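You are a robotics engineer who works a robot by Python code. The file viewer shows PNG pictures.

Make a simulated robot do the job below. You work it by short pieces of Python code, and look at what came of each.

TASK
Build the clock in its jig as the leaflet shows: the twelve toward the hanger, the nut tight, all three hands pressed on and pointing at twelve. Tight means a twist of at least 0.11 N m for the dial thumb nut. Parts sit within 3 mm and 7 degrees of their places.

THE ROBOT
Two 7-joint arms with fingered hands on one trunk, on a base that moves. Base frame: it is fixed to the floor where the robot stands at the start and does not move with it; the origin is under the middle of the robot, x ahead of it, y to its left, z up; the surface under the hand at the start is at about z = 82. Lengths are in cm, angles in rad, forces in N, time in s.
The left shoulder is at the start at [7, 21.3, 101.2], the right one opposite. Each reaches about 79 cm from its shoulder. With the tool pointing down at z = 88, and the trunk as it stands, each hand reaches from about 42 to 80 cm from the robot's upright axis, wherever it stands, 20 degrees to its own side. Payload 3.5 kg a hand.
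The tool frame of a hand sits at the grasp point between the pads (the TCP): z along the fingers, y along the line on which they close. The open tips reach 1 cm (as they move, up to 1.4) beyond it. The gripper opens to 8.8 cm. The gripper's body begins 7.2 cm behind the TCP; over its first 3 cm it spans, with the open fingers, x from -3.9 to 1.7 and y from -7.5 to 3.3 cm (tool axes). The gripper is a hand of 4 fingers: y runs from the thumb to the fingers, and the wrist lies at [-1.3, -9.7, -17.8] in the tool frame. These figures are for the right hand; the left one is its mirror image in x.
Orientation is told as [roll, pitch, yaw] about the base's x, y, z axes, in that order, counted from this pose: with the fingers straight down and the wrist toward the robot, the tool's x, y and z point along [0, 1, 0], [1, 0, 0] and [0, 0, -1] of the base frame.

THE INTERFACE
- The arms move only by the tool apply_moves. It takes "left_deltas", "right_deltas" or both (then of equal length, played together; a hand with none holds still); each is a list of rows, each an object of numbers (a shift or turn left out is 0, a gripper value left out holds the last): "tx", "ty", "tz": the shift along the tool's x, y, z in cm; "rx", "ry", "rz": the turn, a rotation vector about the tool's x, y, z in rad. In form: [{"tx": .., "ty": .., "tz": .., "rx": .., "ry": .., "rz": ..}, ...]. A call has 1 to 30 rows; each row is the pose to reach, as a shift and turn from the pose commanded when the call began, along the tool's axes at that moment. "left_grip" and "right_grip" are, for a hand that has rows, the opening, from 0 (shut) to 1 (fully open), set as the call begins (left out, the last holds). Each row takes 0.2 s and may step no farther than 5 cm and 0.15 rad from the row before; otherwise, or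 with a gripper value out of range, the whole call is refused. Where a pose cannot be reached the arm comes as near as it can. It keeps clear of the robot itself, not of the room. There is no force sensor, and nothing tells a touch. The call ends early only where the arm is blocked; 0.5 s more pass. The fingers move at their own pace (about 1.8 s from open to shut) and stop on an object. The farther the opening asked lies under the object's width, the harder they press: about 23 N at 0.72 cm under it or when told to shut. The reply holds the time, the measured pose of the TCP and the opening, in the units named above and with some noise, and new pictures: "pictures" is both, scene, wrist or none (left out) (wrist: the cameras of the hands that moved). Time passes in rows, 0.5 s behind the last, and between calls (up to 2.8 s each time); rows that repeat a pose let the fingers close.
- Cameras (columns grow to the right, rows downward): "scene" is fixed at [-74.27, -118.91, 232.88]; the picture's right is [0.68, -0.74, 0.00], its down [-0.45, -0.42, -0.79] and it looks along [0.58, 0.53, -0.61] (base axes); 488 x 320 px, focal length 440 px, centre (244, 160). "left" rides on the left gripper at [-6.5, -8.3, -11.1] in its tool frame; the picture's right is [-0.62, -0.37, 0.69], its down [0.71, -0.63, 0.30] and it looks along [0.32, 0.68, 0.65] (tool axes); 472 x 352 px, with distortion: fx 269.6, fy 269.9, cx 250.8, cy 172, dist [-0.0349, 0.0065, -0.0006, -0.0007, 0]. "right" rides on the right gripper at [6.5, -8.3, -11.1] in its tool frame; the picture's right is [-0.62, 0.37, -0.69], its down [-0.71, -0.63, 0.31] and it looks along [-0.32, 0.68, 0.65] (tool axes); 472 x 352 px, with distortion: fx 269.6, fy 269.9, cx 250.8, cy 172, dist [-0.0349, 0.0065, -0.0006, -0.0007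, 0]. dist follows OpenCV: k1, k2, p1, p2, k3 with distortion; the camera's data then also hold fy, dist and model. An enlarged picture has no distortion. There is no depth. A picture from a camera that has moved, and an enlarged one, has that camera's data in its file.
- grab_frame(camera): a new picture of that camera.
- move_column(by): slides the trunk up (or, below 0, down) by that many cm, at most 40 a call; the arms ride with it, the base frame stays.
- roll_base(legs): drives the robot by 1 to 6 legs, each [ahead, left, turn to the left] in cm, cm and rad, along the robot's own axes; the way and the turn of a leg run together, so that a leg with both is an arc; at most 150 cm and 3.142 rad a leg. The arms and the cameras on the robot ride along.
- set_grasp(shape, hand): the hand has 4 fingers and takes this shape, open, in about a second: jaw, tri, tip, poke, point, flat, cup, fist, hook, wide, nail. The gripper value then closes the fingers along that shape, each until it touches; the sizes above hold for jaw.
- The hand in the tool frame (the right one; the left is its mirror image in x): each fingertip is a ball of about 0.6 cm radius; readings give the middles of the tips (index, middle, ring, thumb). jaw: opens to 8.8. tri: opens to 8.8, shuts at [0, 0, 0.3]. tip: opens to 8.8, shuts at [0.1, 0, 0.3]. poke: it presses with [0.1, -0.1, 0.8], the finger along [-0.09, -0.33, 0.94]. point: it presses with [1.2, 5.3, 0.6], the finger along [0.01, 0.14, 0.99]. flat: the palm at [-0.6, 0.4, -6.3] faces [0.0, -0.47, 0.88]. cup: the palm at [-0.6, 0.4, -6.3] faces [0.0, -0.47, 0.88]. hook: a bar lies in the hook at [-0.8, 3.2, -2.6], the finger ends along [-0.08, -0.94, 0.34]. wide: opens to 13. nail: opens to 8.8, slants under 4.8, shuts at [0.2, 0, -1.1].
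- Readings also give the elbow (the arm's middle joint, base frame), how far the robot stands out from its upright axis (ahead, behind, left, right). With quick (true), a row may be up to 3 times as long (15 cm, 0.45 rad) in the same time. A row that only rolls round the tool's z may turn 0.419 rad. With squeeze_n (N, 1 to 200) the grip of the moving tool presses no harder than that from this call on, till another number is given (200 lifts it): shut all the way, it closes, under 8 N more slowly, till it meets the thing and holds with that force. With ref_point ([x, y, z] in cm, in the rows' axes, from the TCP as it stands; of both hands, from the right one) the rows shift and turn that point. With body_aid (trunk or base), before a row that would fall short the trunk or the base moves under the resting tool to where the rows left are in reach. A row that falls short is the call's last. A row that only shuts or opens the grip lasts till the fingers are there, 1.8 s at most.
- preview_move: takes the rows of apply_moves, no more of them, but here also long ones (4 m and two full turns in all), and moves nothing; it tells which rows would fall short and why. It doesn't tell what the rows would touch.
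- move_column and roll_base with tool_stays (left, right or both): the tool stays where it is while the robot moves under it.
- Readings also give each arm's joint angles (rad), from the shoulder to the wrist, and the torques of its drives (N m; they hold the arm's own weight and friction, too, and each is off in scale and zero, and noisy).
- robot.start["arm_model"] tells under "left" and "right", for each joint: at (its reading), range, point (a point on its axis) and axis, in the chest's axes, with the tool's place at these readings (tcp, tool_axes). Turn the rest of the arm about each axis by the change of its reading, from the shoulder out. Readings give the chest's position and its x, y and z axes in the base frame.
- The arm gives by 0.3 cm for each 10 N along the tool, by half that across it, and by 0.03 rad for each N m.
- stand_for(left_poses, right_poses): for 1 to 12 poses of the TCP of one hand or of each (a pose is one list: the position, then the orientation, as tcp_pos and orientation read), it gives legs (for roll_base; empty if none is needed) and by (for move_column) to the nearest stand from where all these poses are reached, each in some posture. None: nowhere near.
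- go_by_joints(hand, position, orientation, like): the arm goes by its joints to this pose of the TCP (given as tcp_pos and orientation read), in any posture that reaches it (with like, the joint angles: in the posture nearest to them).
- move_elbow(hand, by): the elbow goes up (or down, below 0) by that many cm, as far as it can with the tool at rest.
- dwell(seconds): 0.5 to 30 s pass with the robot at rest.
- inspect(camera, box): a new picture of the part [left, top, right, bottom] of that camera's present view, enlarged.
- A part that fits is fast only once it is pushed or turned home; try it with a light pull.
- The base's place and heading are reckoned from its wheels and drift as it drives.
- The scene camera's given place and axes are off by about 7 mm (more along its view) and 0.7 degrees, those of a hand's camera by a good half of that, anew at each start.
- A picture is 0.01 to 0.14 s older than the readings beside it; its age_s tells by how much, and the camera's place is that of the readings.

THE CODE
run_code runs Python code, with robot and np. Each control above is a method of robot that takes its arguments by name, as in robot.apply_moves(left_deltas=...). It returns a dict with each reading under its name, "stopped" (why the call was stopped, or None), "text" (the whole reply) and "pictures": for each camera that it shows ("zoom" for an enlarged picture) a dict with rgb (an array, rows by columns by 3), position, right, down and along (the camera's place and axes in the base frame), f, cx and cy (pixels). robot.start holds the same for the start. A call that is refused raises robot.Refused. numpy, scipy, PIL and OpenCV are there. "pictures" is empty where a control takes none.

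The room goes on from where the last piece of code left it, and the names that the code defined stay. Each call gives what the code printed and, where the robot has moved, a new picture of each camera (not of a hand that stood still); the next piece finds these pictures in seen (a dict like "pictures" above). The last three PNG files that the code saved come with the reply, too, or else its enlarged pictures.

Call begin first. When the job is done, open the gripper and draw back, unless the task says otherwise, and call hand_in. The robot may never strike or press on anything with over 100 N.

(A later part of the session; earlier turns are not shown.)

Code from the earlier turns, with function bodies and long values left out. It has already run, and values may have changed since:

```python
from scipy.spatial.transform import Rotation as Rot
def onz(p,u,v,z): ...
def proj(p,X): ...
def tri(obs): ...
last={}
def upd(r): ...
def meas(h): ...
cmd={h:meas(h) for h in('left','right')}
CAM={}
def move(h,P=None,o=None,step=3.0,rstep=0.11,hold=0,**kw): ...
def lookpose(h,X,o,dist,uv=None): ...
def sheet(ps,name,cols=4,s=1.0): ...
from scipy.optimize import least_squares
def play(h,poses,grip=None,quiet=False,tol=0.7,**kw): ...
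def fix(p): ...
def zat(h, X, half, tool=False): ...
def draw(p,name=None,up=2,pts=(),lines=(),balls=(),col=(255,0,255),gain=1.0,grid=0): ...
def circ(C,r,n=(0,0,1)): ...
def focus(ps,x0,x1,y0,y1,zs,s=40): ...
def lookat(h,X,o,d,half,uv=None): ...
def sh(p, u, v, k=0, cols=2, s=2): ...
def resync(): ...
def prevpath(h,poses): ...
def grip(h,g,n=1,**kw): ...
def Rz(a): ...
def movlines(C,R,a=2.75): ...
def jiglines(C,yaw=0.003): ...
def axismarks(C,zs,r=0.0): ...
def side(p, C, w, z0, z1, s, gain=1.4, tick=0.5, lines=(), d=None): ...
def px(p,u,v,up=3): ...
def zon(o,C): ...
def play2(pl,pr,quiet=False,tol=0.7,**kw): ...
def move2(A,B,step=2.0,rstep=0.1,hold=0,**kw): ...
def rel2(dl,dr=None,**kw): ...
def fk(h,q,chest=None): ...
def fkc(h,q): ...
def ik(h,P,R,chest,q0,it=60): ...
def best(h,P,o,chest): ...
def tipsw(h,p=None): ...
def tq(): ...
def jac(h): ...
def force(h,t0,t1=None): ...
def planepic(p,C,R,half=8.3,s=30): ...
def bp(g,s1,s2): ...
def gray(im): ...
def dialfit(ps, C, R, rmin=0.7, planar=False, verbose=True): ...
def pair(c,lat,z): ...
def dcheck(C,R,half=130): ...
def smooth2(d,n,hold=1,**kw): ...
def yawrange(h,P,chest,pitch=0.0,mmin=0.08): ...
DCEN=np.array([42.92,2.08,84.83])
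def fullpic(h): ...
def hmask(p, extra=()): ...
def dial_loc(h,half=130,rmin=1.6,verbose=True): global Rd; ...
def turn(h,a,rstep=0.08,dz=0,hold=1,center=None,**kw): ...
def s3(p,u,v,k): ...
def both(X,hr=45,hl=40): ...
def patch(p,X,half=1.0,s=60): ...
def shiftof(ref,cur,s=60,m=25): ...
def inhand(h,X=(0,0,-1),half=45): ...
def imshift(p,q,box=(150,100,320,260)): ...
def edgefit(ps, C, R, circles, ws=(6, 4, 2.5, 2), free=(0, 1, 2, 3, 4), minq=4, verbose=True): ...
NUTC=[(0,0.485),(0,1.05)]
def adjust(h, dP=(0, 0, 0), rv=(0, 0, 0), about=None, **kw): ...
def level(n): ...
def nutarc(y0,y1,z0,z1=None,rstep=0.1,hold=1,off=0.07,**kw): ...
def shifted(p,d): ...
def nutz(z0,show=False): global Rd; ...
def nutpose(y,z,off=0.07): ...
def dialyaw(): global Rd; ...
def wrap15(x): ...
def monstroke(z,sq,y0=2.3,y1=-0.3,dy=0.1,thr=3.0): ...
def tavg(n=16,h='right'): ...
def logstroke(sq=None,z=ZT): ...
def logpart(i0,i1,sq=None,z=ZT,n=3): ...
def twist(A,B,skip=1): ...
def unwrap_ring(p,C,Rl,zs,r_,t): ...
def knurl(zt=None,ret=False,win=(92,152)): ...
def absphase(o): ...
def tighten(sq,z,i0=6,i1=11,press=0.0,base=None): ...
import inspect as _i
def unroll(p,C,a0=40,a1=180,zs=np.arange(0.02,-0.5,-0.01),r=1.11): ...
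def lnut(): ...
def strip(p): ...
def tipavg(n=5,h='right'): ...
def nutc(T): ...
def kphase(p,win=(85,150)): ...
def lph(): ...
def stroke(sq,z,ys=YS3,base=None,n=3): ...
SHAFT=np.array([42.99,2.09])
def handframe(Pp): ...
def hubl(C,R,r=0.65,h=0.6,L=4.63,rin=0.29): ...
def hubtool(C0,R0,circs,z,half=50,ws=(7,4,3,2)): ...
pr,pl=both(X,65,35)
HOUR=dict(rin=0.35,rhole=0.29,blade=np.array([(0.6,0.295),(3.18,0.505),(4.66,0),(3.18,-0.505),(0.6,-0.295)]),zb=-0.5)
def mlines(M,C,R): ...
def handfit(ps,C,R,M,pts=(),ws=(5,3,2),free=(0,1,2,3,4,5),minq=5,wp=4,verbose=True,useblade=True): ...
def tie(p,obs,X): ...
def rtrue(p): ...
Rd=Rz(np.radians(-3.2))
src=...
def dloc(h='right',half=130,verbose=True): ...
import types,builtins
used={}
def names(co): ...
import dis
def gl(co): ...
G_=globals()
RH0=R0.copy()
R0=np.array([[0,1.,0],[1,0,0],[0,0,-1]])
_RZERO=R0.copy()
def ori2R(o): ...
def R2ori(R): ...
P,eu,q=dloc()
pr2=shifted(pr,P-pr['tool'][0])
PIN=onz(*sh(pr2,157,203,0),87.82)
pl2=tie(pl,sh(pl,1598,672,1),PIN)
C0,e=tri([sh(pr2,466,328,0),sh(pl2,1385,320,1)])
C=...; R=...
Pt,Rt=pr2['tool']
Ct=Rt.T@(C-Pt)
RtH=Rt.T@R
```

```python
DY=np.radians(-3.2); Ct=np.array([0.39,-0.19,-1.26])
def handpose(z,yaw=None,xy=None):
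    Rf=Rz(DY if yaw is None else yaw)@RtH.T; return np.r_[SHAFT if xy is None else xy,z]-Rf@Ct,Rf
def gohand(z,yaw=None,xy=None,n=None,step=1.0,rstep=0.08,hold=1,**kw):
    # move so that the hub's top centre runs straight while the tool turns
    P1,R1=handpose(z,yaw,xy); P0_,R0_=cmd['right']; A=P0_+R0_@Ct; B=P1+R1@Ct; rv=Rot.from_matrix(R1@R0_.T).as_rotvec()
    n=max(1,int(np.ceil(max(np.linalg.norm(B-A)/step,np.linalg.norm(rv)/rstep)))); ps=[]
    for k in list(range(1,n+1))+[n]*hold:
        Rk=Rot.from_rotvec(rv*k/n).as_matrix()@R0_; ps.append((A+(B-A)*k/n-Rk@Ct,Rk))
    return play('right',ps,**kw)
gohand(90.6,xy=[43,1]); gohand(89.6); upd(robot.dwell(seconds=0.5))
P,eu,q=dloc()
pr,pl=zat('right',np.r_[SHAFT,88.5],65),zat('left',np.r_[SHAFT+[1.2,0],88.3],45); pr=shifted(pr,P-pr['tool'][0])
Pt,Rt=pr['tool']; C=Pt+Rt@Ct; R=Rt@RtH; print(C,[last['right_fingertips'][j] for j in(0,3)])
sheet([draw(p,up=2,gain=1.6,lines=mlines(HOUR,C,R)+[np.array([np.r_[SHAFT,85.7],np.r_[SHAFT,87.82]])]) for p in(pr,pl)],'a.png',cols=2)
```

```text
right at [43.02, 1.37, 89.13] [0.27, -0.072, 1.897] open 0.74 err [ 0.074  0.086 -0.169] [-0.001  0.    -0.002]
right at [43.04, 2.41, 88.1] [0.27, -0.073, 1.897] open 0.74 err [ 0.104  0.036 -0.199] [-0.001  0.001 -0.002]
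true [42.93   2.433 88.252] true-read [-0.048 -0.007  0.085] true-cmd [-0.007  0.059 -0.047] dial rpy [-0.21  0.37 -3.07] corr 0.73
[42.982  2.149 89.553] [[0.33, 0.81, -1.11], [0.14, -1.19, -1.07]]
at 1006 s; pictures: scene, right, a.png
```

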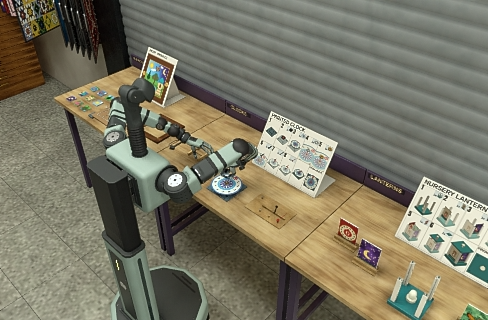

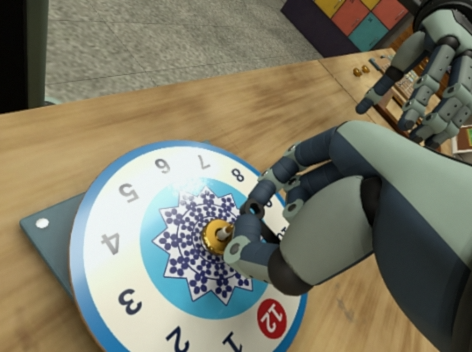

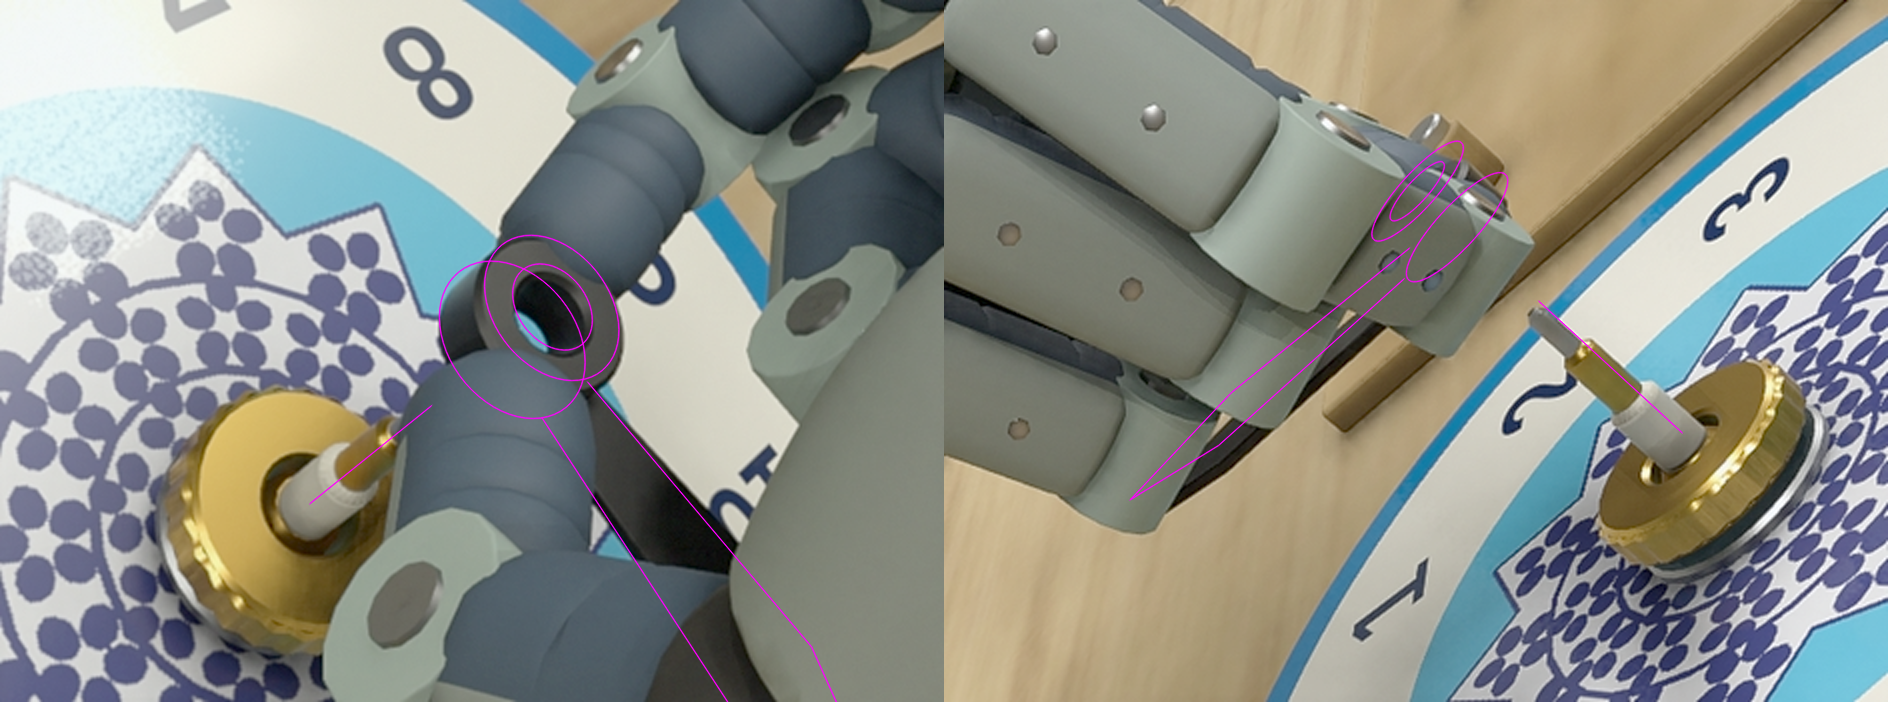

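```python
chest=np.array(last['chest position']); print(chest); q0=np.array(last['left_joint angles']); XT=np.r_[SHAFT,87.5]; res=[]
for yaw in np.arange(-1.2,0.21,0.2):
  for pitch in (-0.7,-0.45,-0.2):
    for roll in (-0.3,0,0.3):
      for uv in ((340,90),(400,170),(300,60),(400,280)):
        for dist in (22,27):
            o_=[roll,pitch,yaw]; Rl=ori2R(o_); Pl=lookpose('left',XT,o_,dist,uv); cam=Pl+Rl@CAM['left'][0]; v_=cam-XT
            az=np.degrees(np.arctan2(v_[1],v_[0]))%360; el=np.degrees(np.arcsin(v_[2]/dist))
            if not(140<az<185 and 8<el<30): continue
            tips=Pl+np.array([[0,5.5,0.5],[0,-5.5,0.5],[3,5.5,0.5]])@Rl.T
            dmin=np.linalg.norm(tips[:,:2]-SHAFT,axis=1).min()
            if dmin<10 or tips[:,2].min()<86 or Pl[1]<10: continue
            q_,mg,elb=ik('left',Pl,Rl,chest,q0,40)
            if mg>0.05: res.append((round(mg,2),round(az),round(el),np.round(o_,2).tolist(),uv,dist,Pl.round(1).tolist(),round(dmin,1),elb.round(0).tolist()))
for r_ in sorted(res,key=lambda r:-r[1])[:25]: print(r_)
print(len(res))
```

```text
[ -3.36   9.73 116.39]
(np.float64(0.06), 141, 25, [0.3, -0.2, -0.8], (300, 60), 27, [37.8, 17.3, 92.0], np.float64(11.4), [28.0, 46.0, 125.0])
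(np.float64(0.09), 141, 25, [0.0, -0.2, -0.6], (300, 60), 27, [36.3, 17.2, 89.7], np.float64(12.2), [26.0, 50.0, 121.0])
(np.float64(0.07), 140, 20, [0.0, -0.45, -0.6], (340, 90), 27, [37.4, 16.8, 90.6], np.float64(11.9), [22.0, 54.0, 113.0])
3
at 1006 s; pictures: none, as the robot has not moved
```

```python
if prevpath('left',[([41,19.5,92],[0,-0.45,-0.9]),([37.6,17.3,90.4],[0,-0.45,-0.62])]):
    move('left',[41,19.5,92],[0,-0.45,-0.9],step=1.5,rstep=0.06); move('left',[37.6,17.3,90.4],[0,-0.45,-0.62],step=1.5,rstep=0.06,hold=2); upd(robot.dwell(seconds=1))
    pr,pl=zat('right',np.r_[SHAFT,88.5],55),zat('left',np.r_[SHAFT+[1.0,0],88.3],42); print(pl['position'])
    sheet([draw(p,up=2,gain=1.6) for p in(pr,pl)],'a.png',cols=2)
```

```text
every row is in reach
left at [40.87, 19.4, 92.06] [-0.005, -0.451, -0.896] open 8.8 err [-0.13 -0.1   0.06] [-0.004  0.003  0.002]
left at [37.66, 17.13, 90.42] [-0.004, -0.449, -0.617] open 8.8 err [ 0.06 -0.17  0.02] [-0.002  0.003  0.001]
[23.93  18.993 96.182]
at 1011 s; pictures: scene, left, a.png
```

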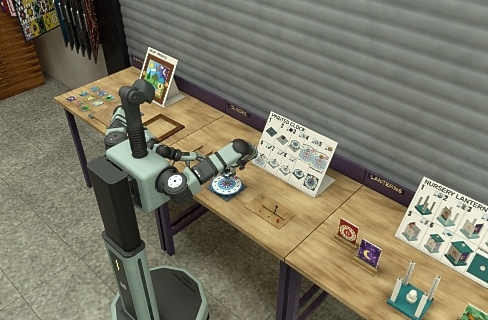

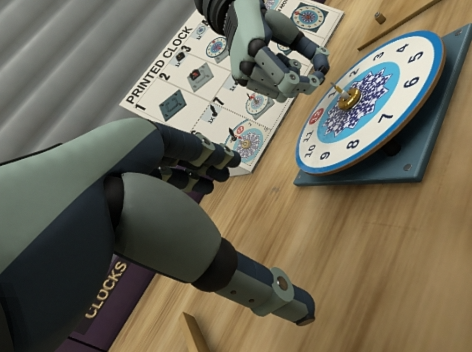

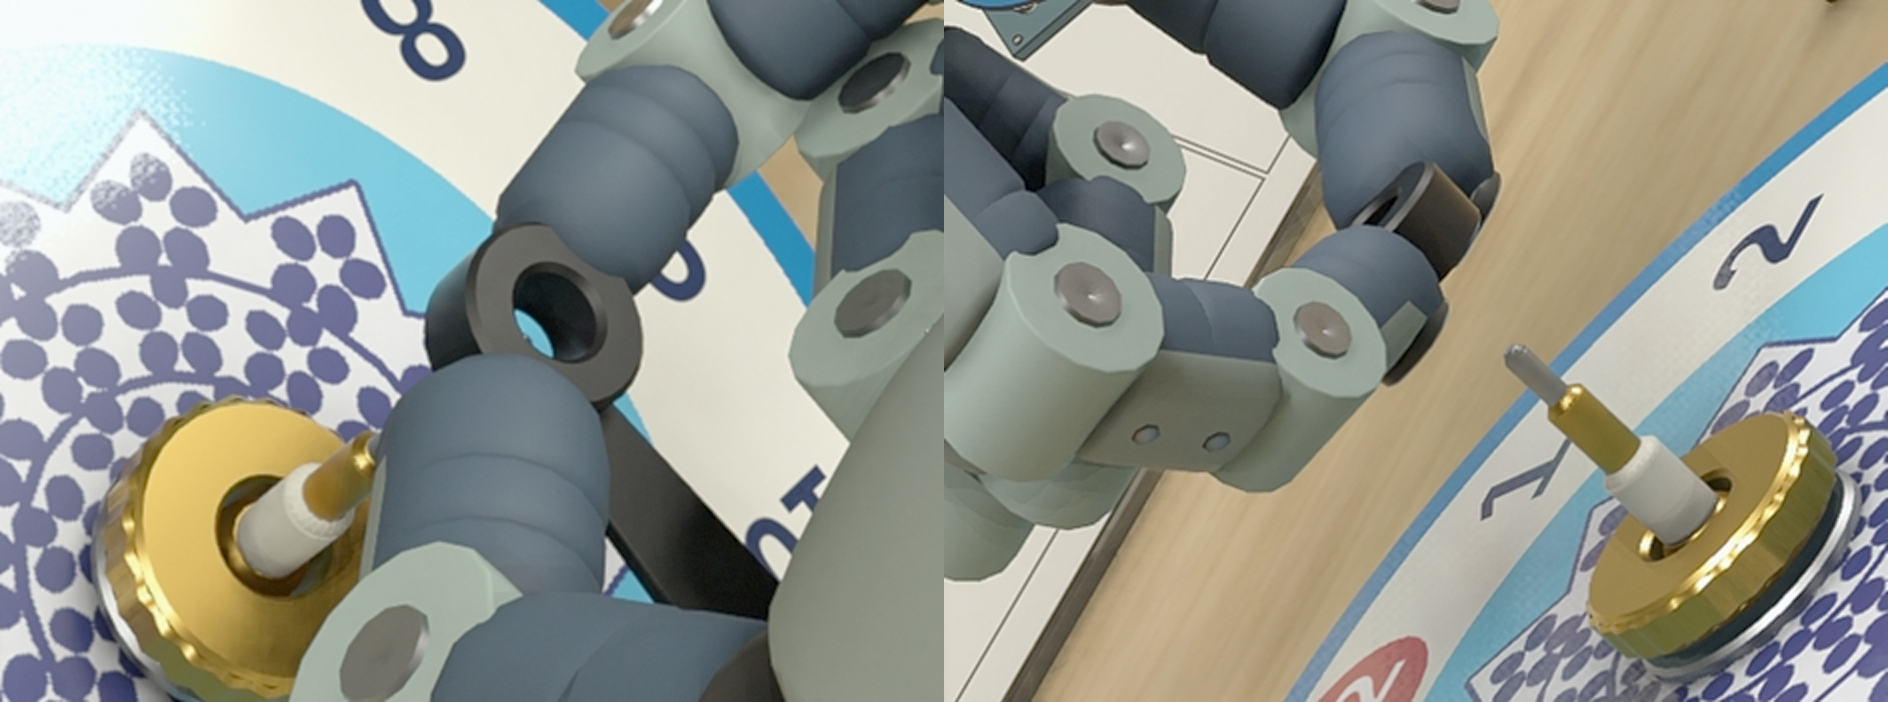

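```python
NUT0=np.r_[SHAFT,85.67]
def tienut(p,ws=(9,6,4,3)):
    Cn,_=edgefit([p],NUT0,np.eye(3),NUTC,ws=ws,free=(0,1),verbose=False); d=Cn-p['position']; d/=np.linalg.norm(d); v=NUT0-Cn
    return shifted(p,v-d*(v@d))
def shaftl(): return [circ(NUT0,1.05,[0,0,1]),circ(np.r_[SHAFT,86.4],0.28,[0,0,1]),circ(np.r_[SHAFT,87.2],0.185,[0,0,1]),circ(np.r_[SHAFT,87.76],0.105,[0,0,1])]
pr2,pl2=tienut(pr),tienut(pl); print(pr2['position']-pr['position'],pl2['position']-pl['position'])
C0,e=tri([sh(pr2,557,317,0),sh(pl2,1384,215,1)]); print(C0,e)
C,R=handfit([pr2,pl2],C0,pr['tool'][1]@RtH,HOUR,pts=[(sh(pr2,557,317,0),(0,0,0))])
sheet([draw(p,up=2,gain=1.6,lines=mlines(HOUR,C,R)+shaftl()) for p in(pr2,pl2)],'a.png',cols=2)
```

```text
[-0.062  0.016  0.01 ] [-0.027 -0.021 -0.014]
[42.988  2.047 89.434] [0.058, 0.058]
hub [43.011  2.14  89.385] normal [0.005 0.088 0.996] tilt 5.0 dir -4.6 inl 0.51 169
at 1011 s; pictures: a.png
```

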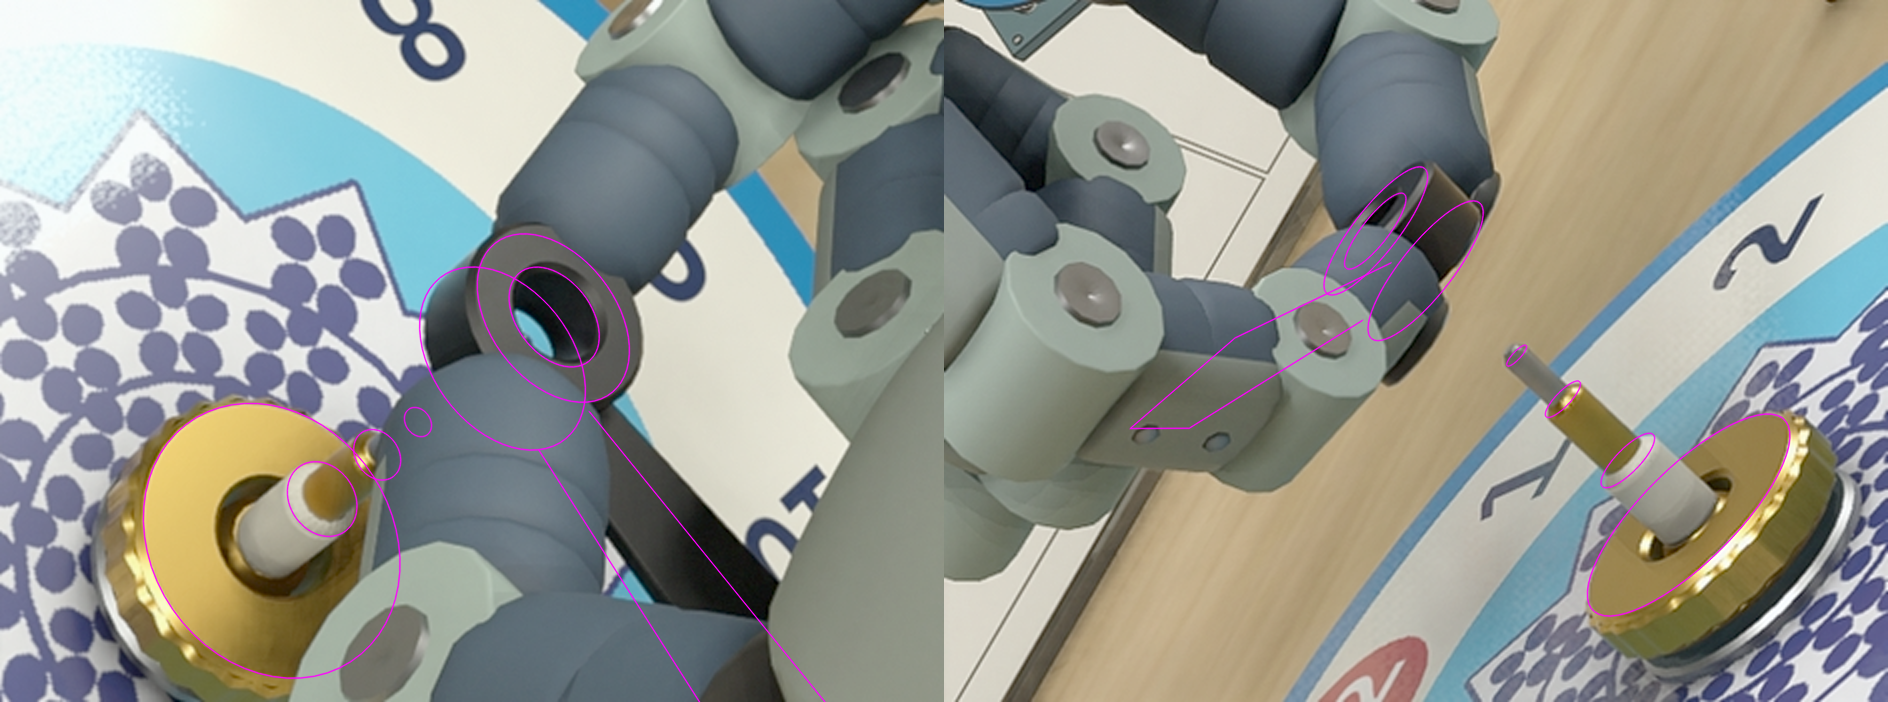

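```python
def retie(q,p,p2): return shifted(q,p2['position']-q['position']) if np.allclose(q['tool'][1],p['tool'][1],atol=2e-3) else shifted(q,p2['position']-p['position'])
zr=zat('right',C+[0.5,0,-0.3],32); zl=zat('left',C+[0,0,-0.3],16)
zr=retie(zr,pr,pr2); zl=retie(zl,pl,pl2)
sheet([draw(p,up=2,gain=1.8) for p in(zr,zl)],'a.png',cols=2)
```

```text
at 1011 s; pictures: a.png
```

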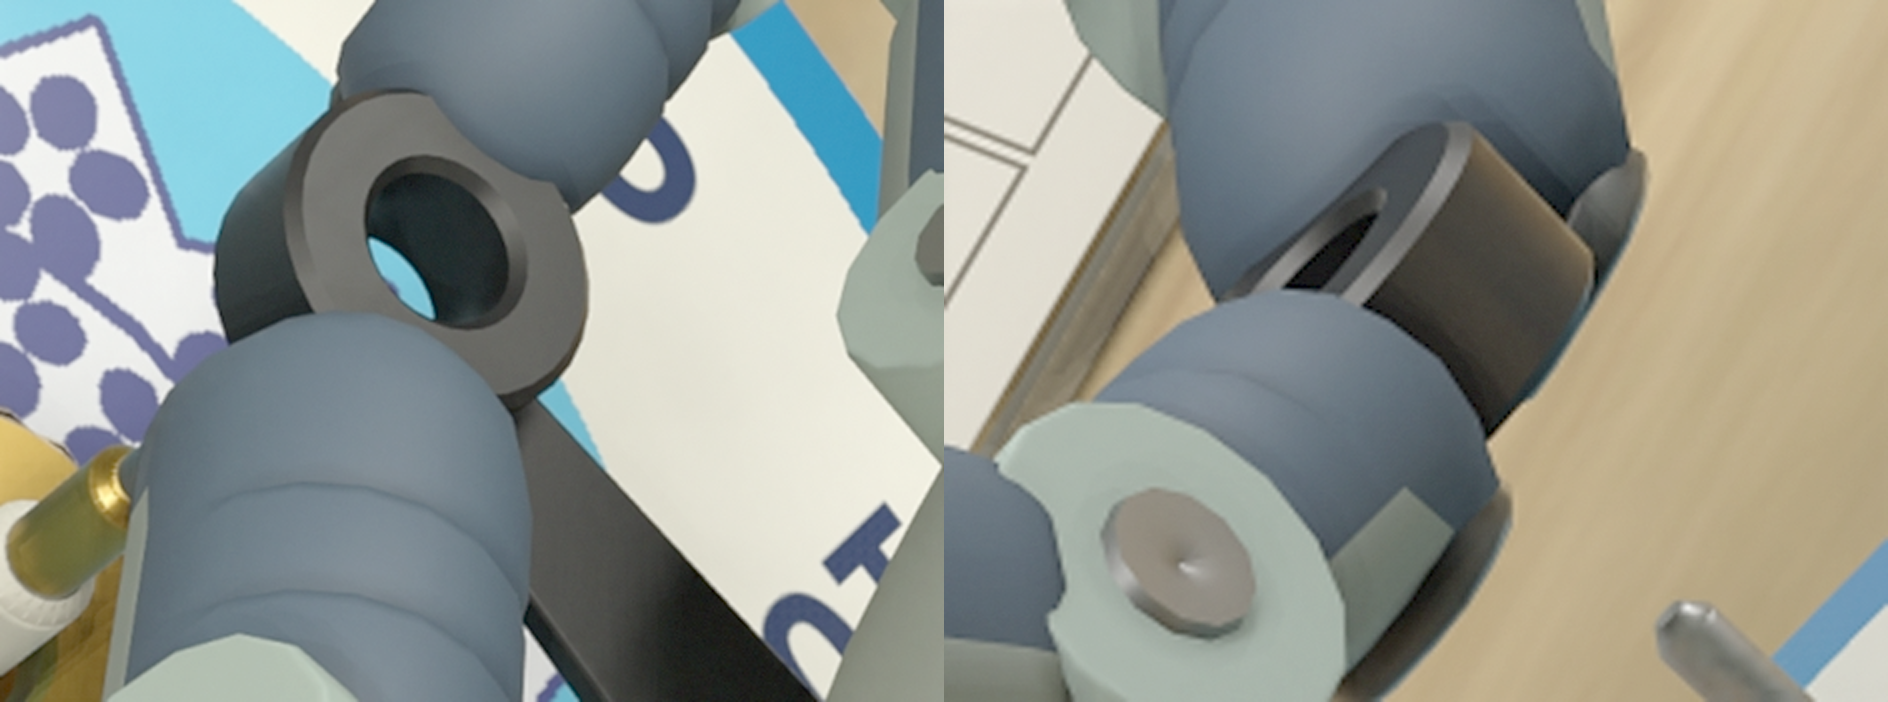

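```python
def curves(M):
    t=np.linspace(0,2*np.pi,361); cf=lambda r,z:np.stack([r*np.cos(t),r*np.sin(t),z+0*t],1); c_=M['ch']; B=M['blade']; s=np.linspace(0,1,200)[:,None]; ln=lambda a,b,z=M['zb']:np.c_[a+(b-a)*s,np.full(200,z)]
    return dict(top=cf(M['r']-c_,0),rim=cf(M['r'],-c_),cham=cf(M['rhole']+c_,0),hole=cf(M['rhole'],-c_),holeb=cf(M['rhole'],-M['h']+c_),bot=cf(M['r'],-M['h']+c_),eL=ln(B[0],B[1]),eR=ln(B[4],B[3]),tL=ln(B[1],B[2]),tR=ln(B[3],B[2]),
                tip=np.array([[B[2,0],0,M['zb']]]*2),ctr=np.zeros((2,3)))
def cfit(obs,C,R,M,keys=(),free=(0,1,2,3,4,5),prior=0.0):
    def un(y):
        x=np.zeros(6); x[list(free)]=y[:len(free)]; M2=dict(M); M2.update({k:M[k]+y[len(free)+i] for i,k in enumerate(keys)})
        return C+x[:3],R@Rot.from_rotvec(x[3:]).as_matrix(),M2,x
    def f(y):
        C2,R2,M2,x=un(y); cv=curves(M2); r=[]
        for p,k,name,pts in obs:
            uv=proj(p,C2+cv[name]@R2.T)
            for u,v in pts:
                z=np.array(sh(p,u,v,k)[1:])
                if name in('tip','ctr'): r+=list(z-uv[0]); continue
                i=min(np.linalg.norm(uv-z,axis=1).argmin(),len(uv)-2); d=uv[i+1]-uv[i]; w=z-uv[i]; r.append((d[0]*w[1]-d[1]*w[0])/np.linalg.norm(d))
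        return np.r_[r,x[3:]*prior]
    s=least_squares(f,np.zeros(len(free)+len(keys)),loss='soft_l1',f_scale=1,diff_step=None,x_scale=0.05); C2,R2,M2,x=un(s.x)
    sd=np.sqrt(np.diag(np.linalg.pinv(s.jac.T@s.jac)))
    print('hub',C2,'normal',R2[:,2],'tilt',np.degrees(np.arccos(R2[2,2])).round(1),'dir',np.degrees(np.arctan2(R2[1,0],R2[0,0])).round(1),'rms',s.fun.std().round(2),{k:round(M2[k],3) for k in keys},'sd',sd.round(3))
    return C2,R2,M2
def cl(M,C,R,which=('top','cham','rim','bot','holeb','eL','eR','tL','tR')): cv=curves(M); return [C+cv[k]@R.T for k in which]
HOUR.update(r=0.65,ch=0.05,h=0.6)
ob=[(zr,0,'top',[(302,200),(310,265),(330,125),(385,94),(583,290),(560,360),(520,393)]),(zr,0,'cham',[(425,156),(526,265),(470,328),(366,215),(490,182)]),(zr,0,'hole',[(420,173),(509,265),(480,205)]),
    (zr,0,'rim',[(284,205),(298,285),(310,130)]),(zr,0,'bot',[(215,270),(228,210),(226,335)]),(zr,0,'holeb',[(372,236),(415,270),(436,315)]),(zr,0,'eL',[(540,400),(820,697)]),(zr,0,'eR',[(528,592),(610,700)]),
    (zl,1,'top',[(1445,128),(1400,227),(1340,295)]),(zl,1,'rim',[(1470,145),(1420,240),(1365,305)]),(zl,1,'bot',[(1592,265),(1560,335),(1490,432)]),(zl,1,'cham',[(1383,190),(1360,255)])]
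C,R,HOUR2=cfit(ob,C,R,HOUR,keys=('r','rhole','h'))
sheet([draw(p,up=2,gain=1.8,lines=cl(HOUR2,C,R)+shaftl()) for p in(zr,zl)],'a.png',cols=2)
```

```text
hub [43.013  2.119 89.468] normal [-0.009 -0.053  0.999] tilt 3.1 dir 0.0 rms 1.14 {'r': np.float64(0.648), 'rhole': np.float64(0.3), 'h': np.float64(0.642)} sd [0.004 0.006 0.007 0.009 0.011 0.013 0.004 0.005 0.007]
at 1011 s; pictures: a.png
```

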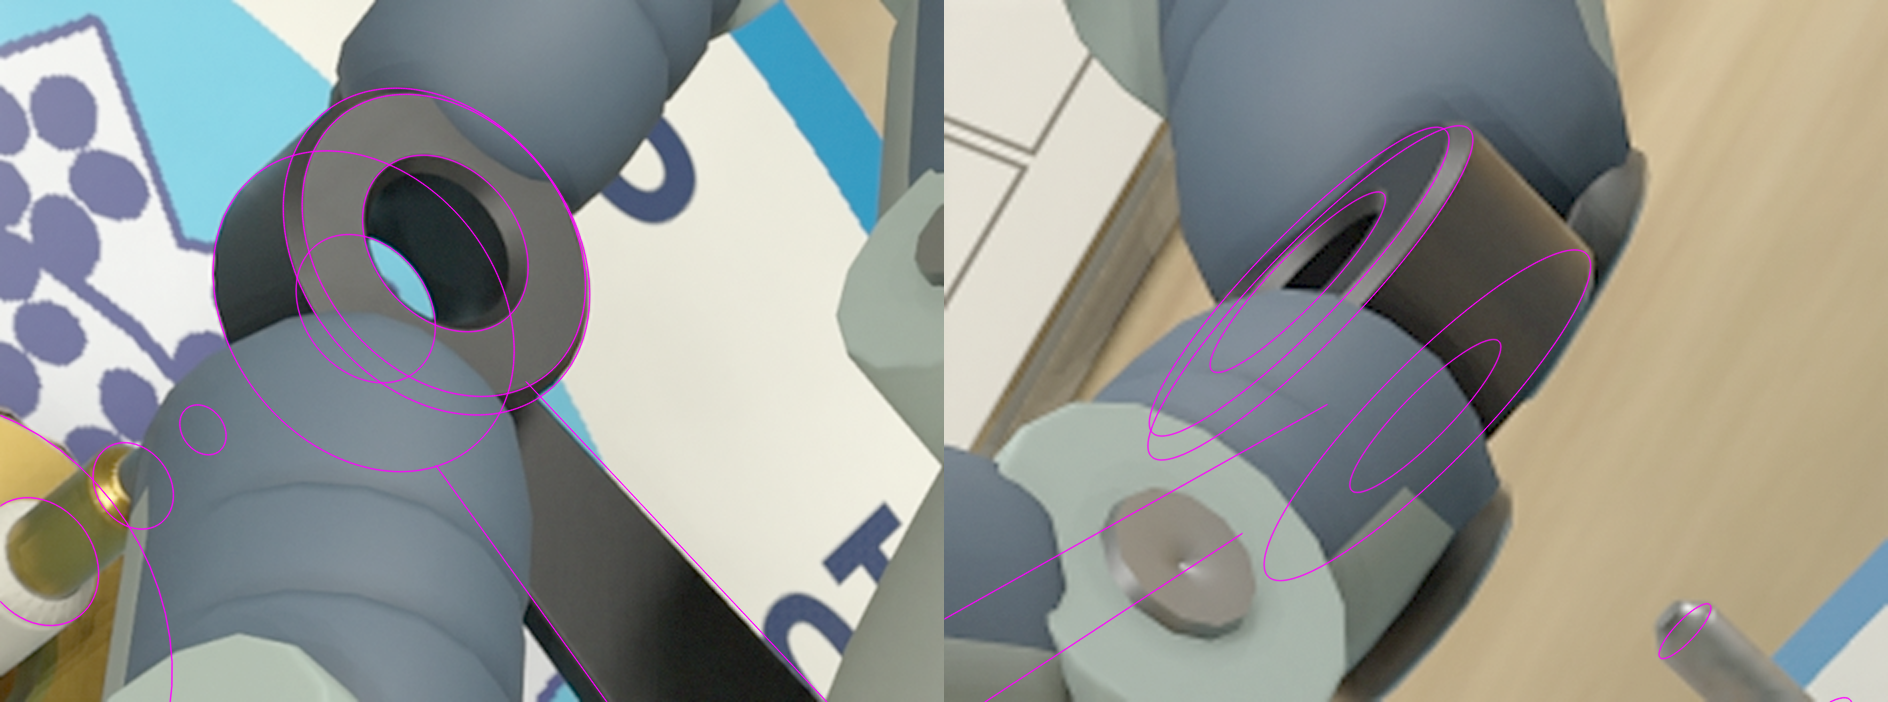

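```python
HOUR.update(rhole=0.3,h=0.62); MOD=HOUR
def setgrip(C,R,p):
    global Ct,RtH,CtP,RtP
    Pc,Rc=cmd['right']; Ct=Rc.T@(C-Pc); RtH=Rc.T@R           # relative to the commanded pose
    Pt,Rt=p['tool']; CtP=Rt.T@(C-Pt); RtP=Rt.T@R; print('in tool',CtP,'in cmd',Ct)   # relative to the camera's tool pose
setgrip(C,R,zr)
def look(hr=45,hl=26,name='a.png',gain=1.7,zc=None):
    global zr,zl,Cp,Rp_
    Pc,Rc=cmd['right']; Cc=Pc+Rc@Ct; X=np.r_[SHAFT,(Cc[2]+85.6)/2 if zc is None else zc]
    zr,zl=tienut(zat('right',X,hr)),tienut(zat('left',X,hl)); Pt,Rt=zr['tool']; Cp=Pt+Rt@CtP; Rp_=Rt@RtP; print('hub by right view',Cp,'cmd',Cc,[last['right_fingertips'][j] for j in(0,3)])
    sheet([draw(p,up=2,gain=gain,lines=cl(MOD,Cp,Rp_,('top','bot','eL','eR'))+shaftl()) for p in(zr,zl)],name,cols=2)
gohand(88.6,xy=SHAFT+[-0.02,0],step=0.4,hold=2); upd(robot.dwell(seconds=0.5)); look(50,30)
```

```text
in tool [ 0.353 -0.238 -1.263] in cmd [ 0.325 -0.18  -1.14 ]
right at [42.95, 2.47, 87.26] [0.295, -0.025, 1.838] open 0.74 err [ 0.056  0.183 -0.16 ] [-0.001 -0.    -0.003]
hub by right view [43.03   2.106 88.49 ] cmd [42.97  2.09 88.6 ] [[0.33, 0.81, -1.11], [0.14, -1.19, -1.07]]
at 1013 s; pictures: scene, right, a.png
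```

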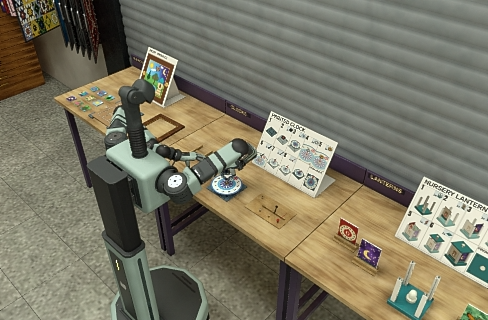

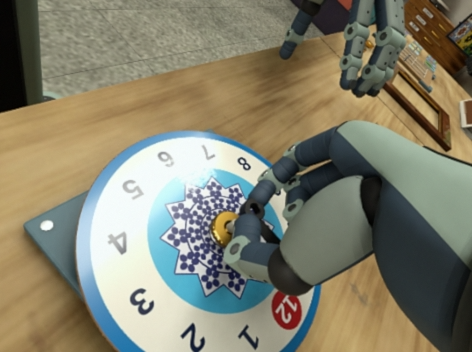

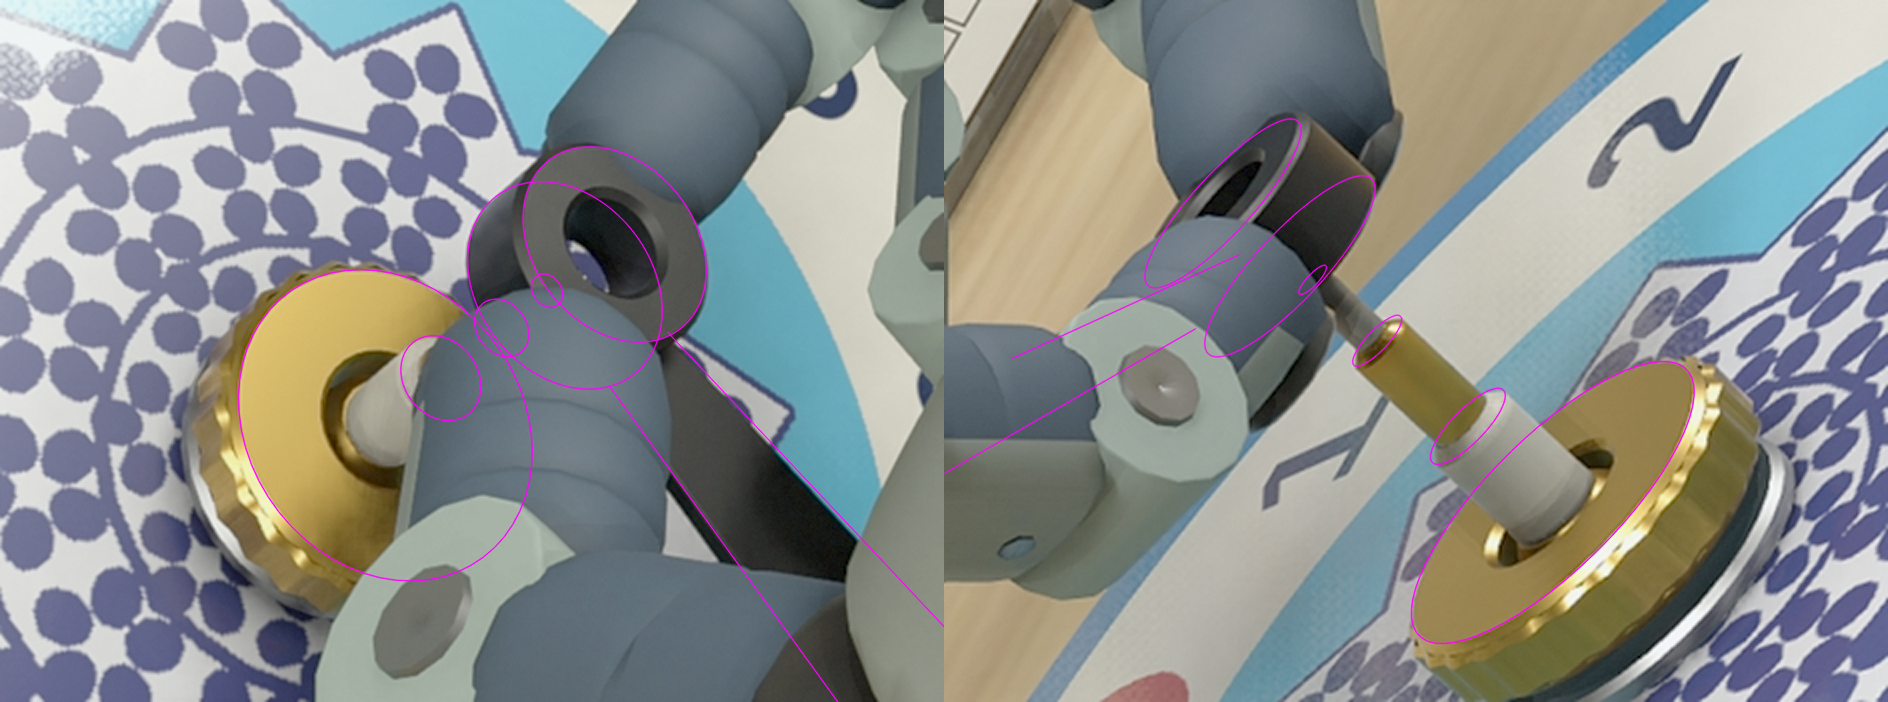

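```python
XYH=SHAFT+[-0.07,-0.01]
gohand(88.05,xy=XYH,step=0.25,hold=1,quiet=True); T0,m0=tipavg(3); look(45,26)
```

```text
hub by right view [43.03   2.14  88.008] cmd [42.92  2.08 88.05] [[0.33, 0.81, -1.11], [0.14, -1.19, -1.07]]
at 1015 s; pictures: scene, right, a.png
```

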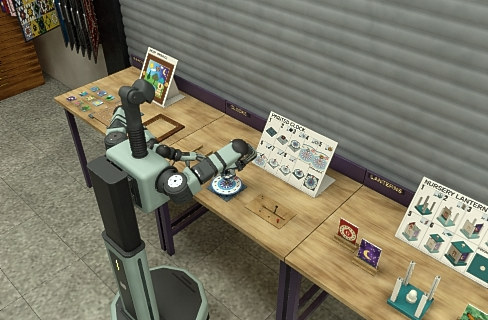

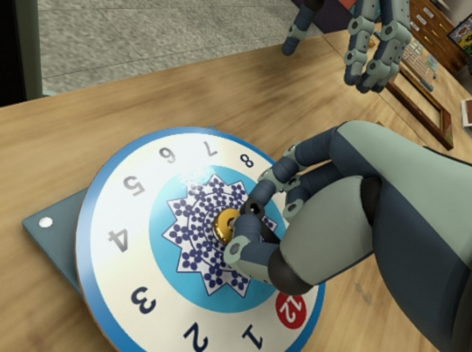

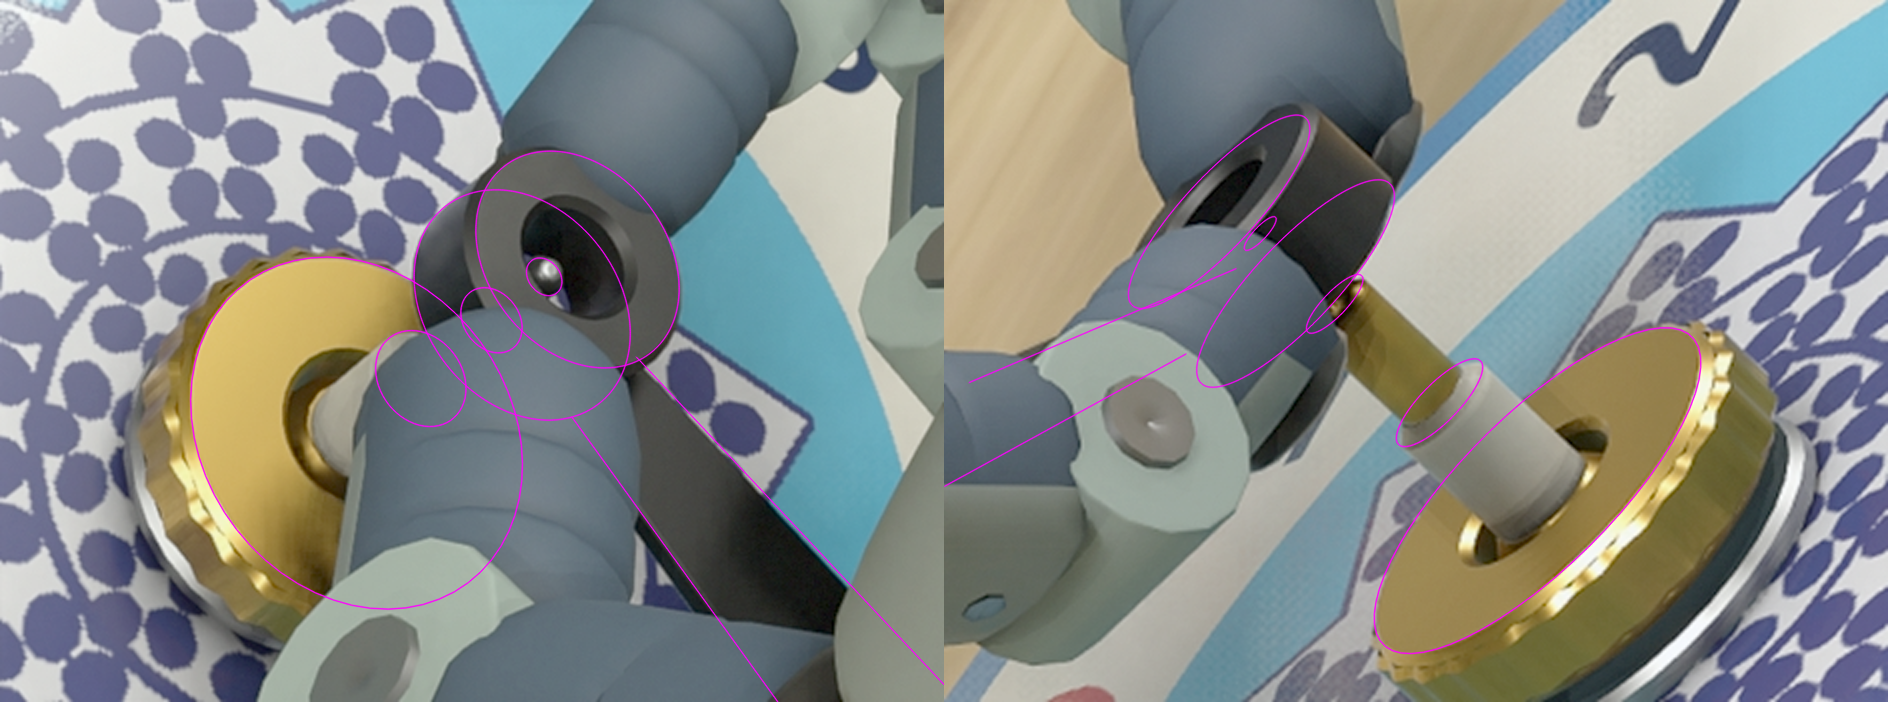

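```python
XYH=XYH+[-0.04,-0.02]
gohand(87.25,xy=XYH,step=0.2,hold=1,quiet=True); T,m=tipavg(3); print(force('right',m0,m).round(1)); look(42,24)
```

```text
[-0.  -0.1 -0.1]
hub by right view [42.91   2.087 87.314] cmd [42.88  2.06 87.25] [[0.33, 0.81, -1.11], [0.14, -1.19, -1.07]]
at 1018 s; pictures: scene, right, a.png
```

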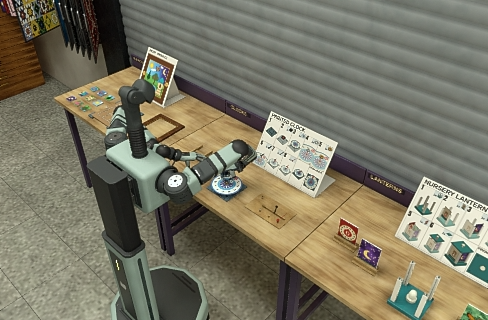

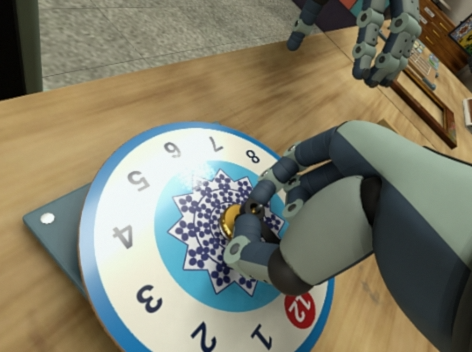

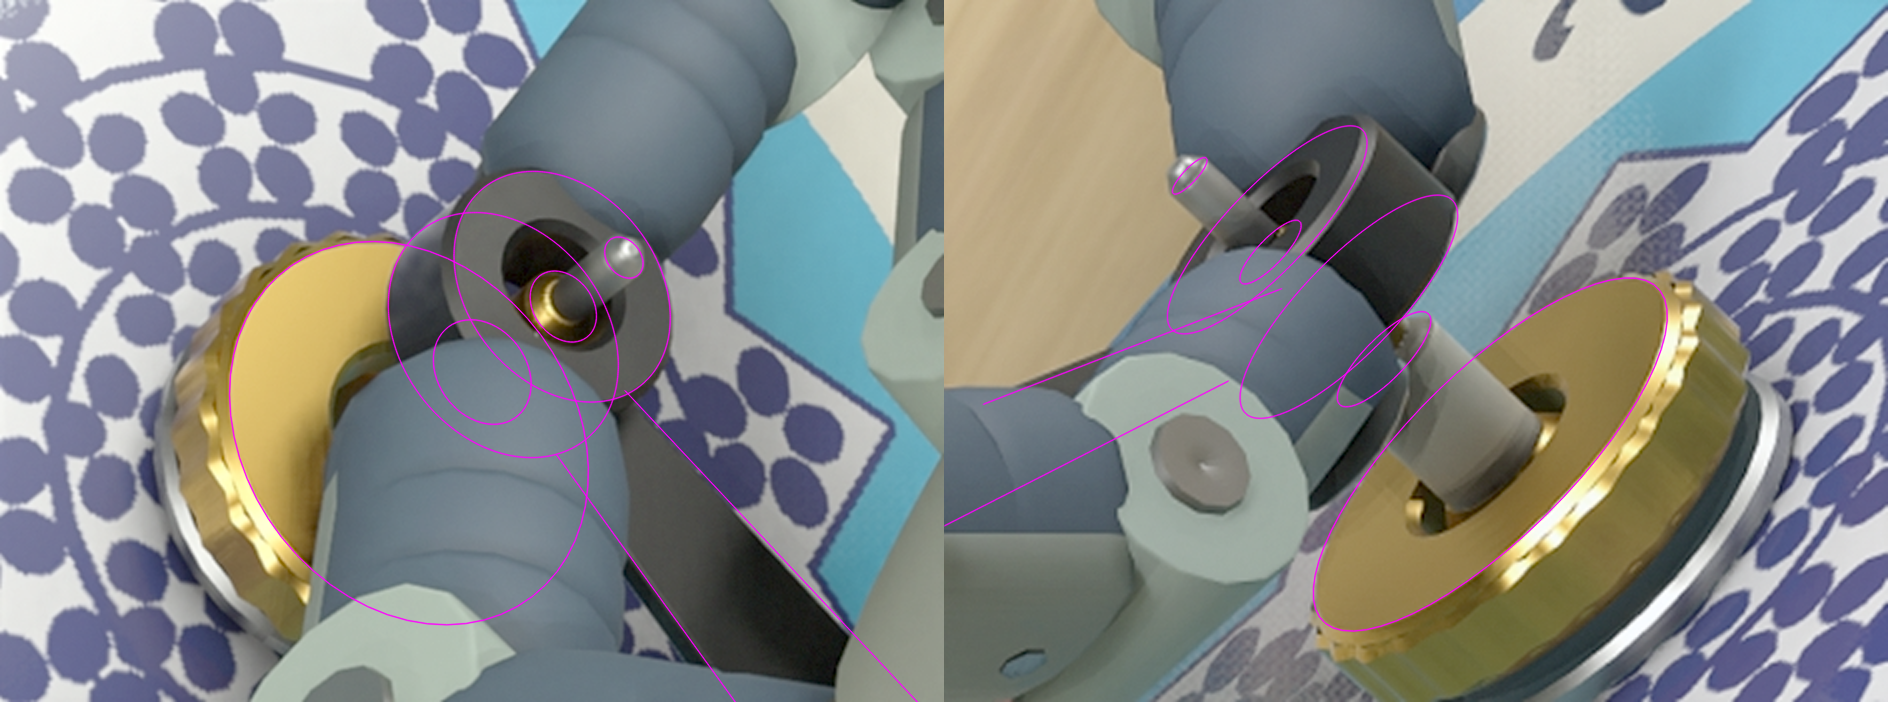

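```python
XYH=XYH+[0.065,0.01]
for z in (87.15,87.0,86.85):
    gohand(z,xy=XYH,step=0.1,hold=0,quiet=True); T,m=tipavg(3); F=force('right',m0,m); print(z,F.round(1)); look(42,24,name='ab'[z<86.9]+'.png')
    if abs(F[2])>2: break
```

```text
87.15 [-0.  -0.1 -0.1]
hub by right view [42.993  2.006 87.187] cmd [42.945  2.07  87.15 ] [[0.33, 0.81, -1.11], [0.14, -1.19, -1.07]]
87.0 [-0.  -0.1 -0.1]
hub by right view [43.009  2.073 87.016] cmd [42.945  2.07  87.   ] [[0.33, 0.81, -1.11], [0.14, -1.19, -1.07]]
86.85 [ 0.2 -0.4  0. ]
hub by right view [43.035  2.095 86.899] cmd [42.945  2.07  86.85 ] [[0.33, 0.81, -1.11], [0.14, -1.19, -1.07]]
at 1025 s; pictures: scene, right, a.png, b.png
```

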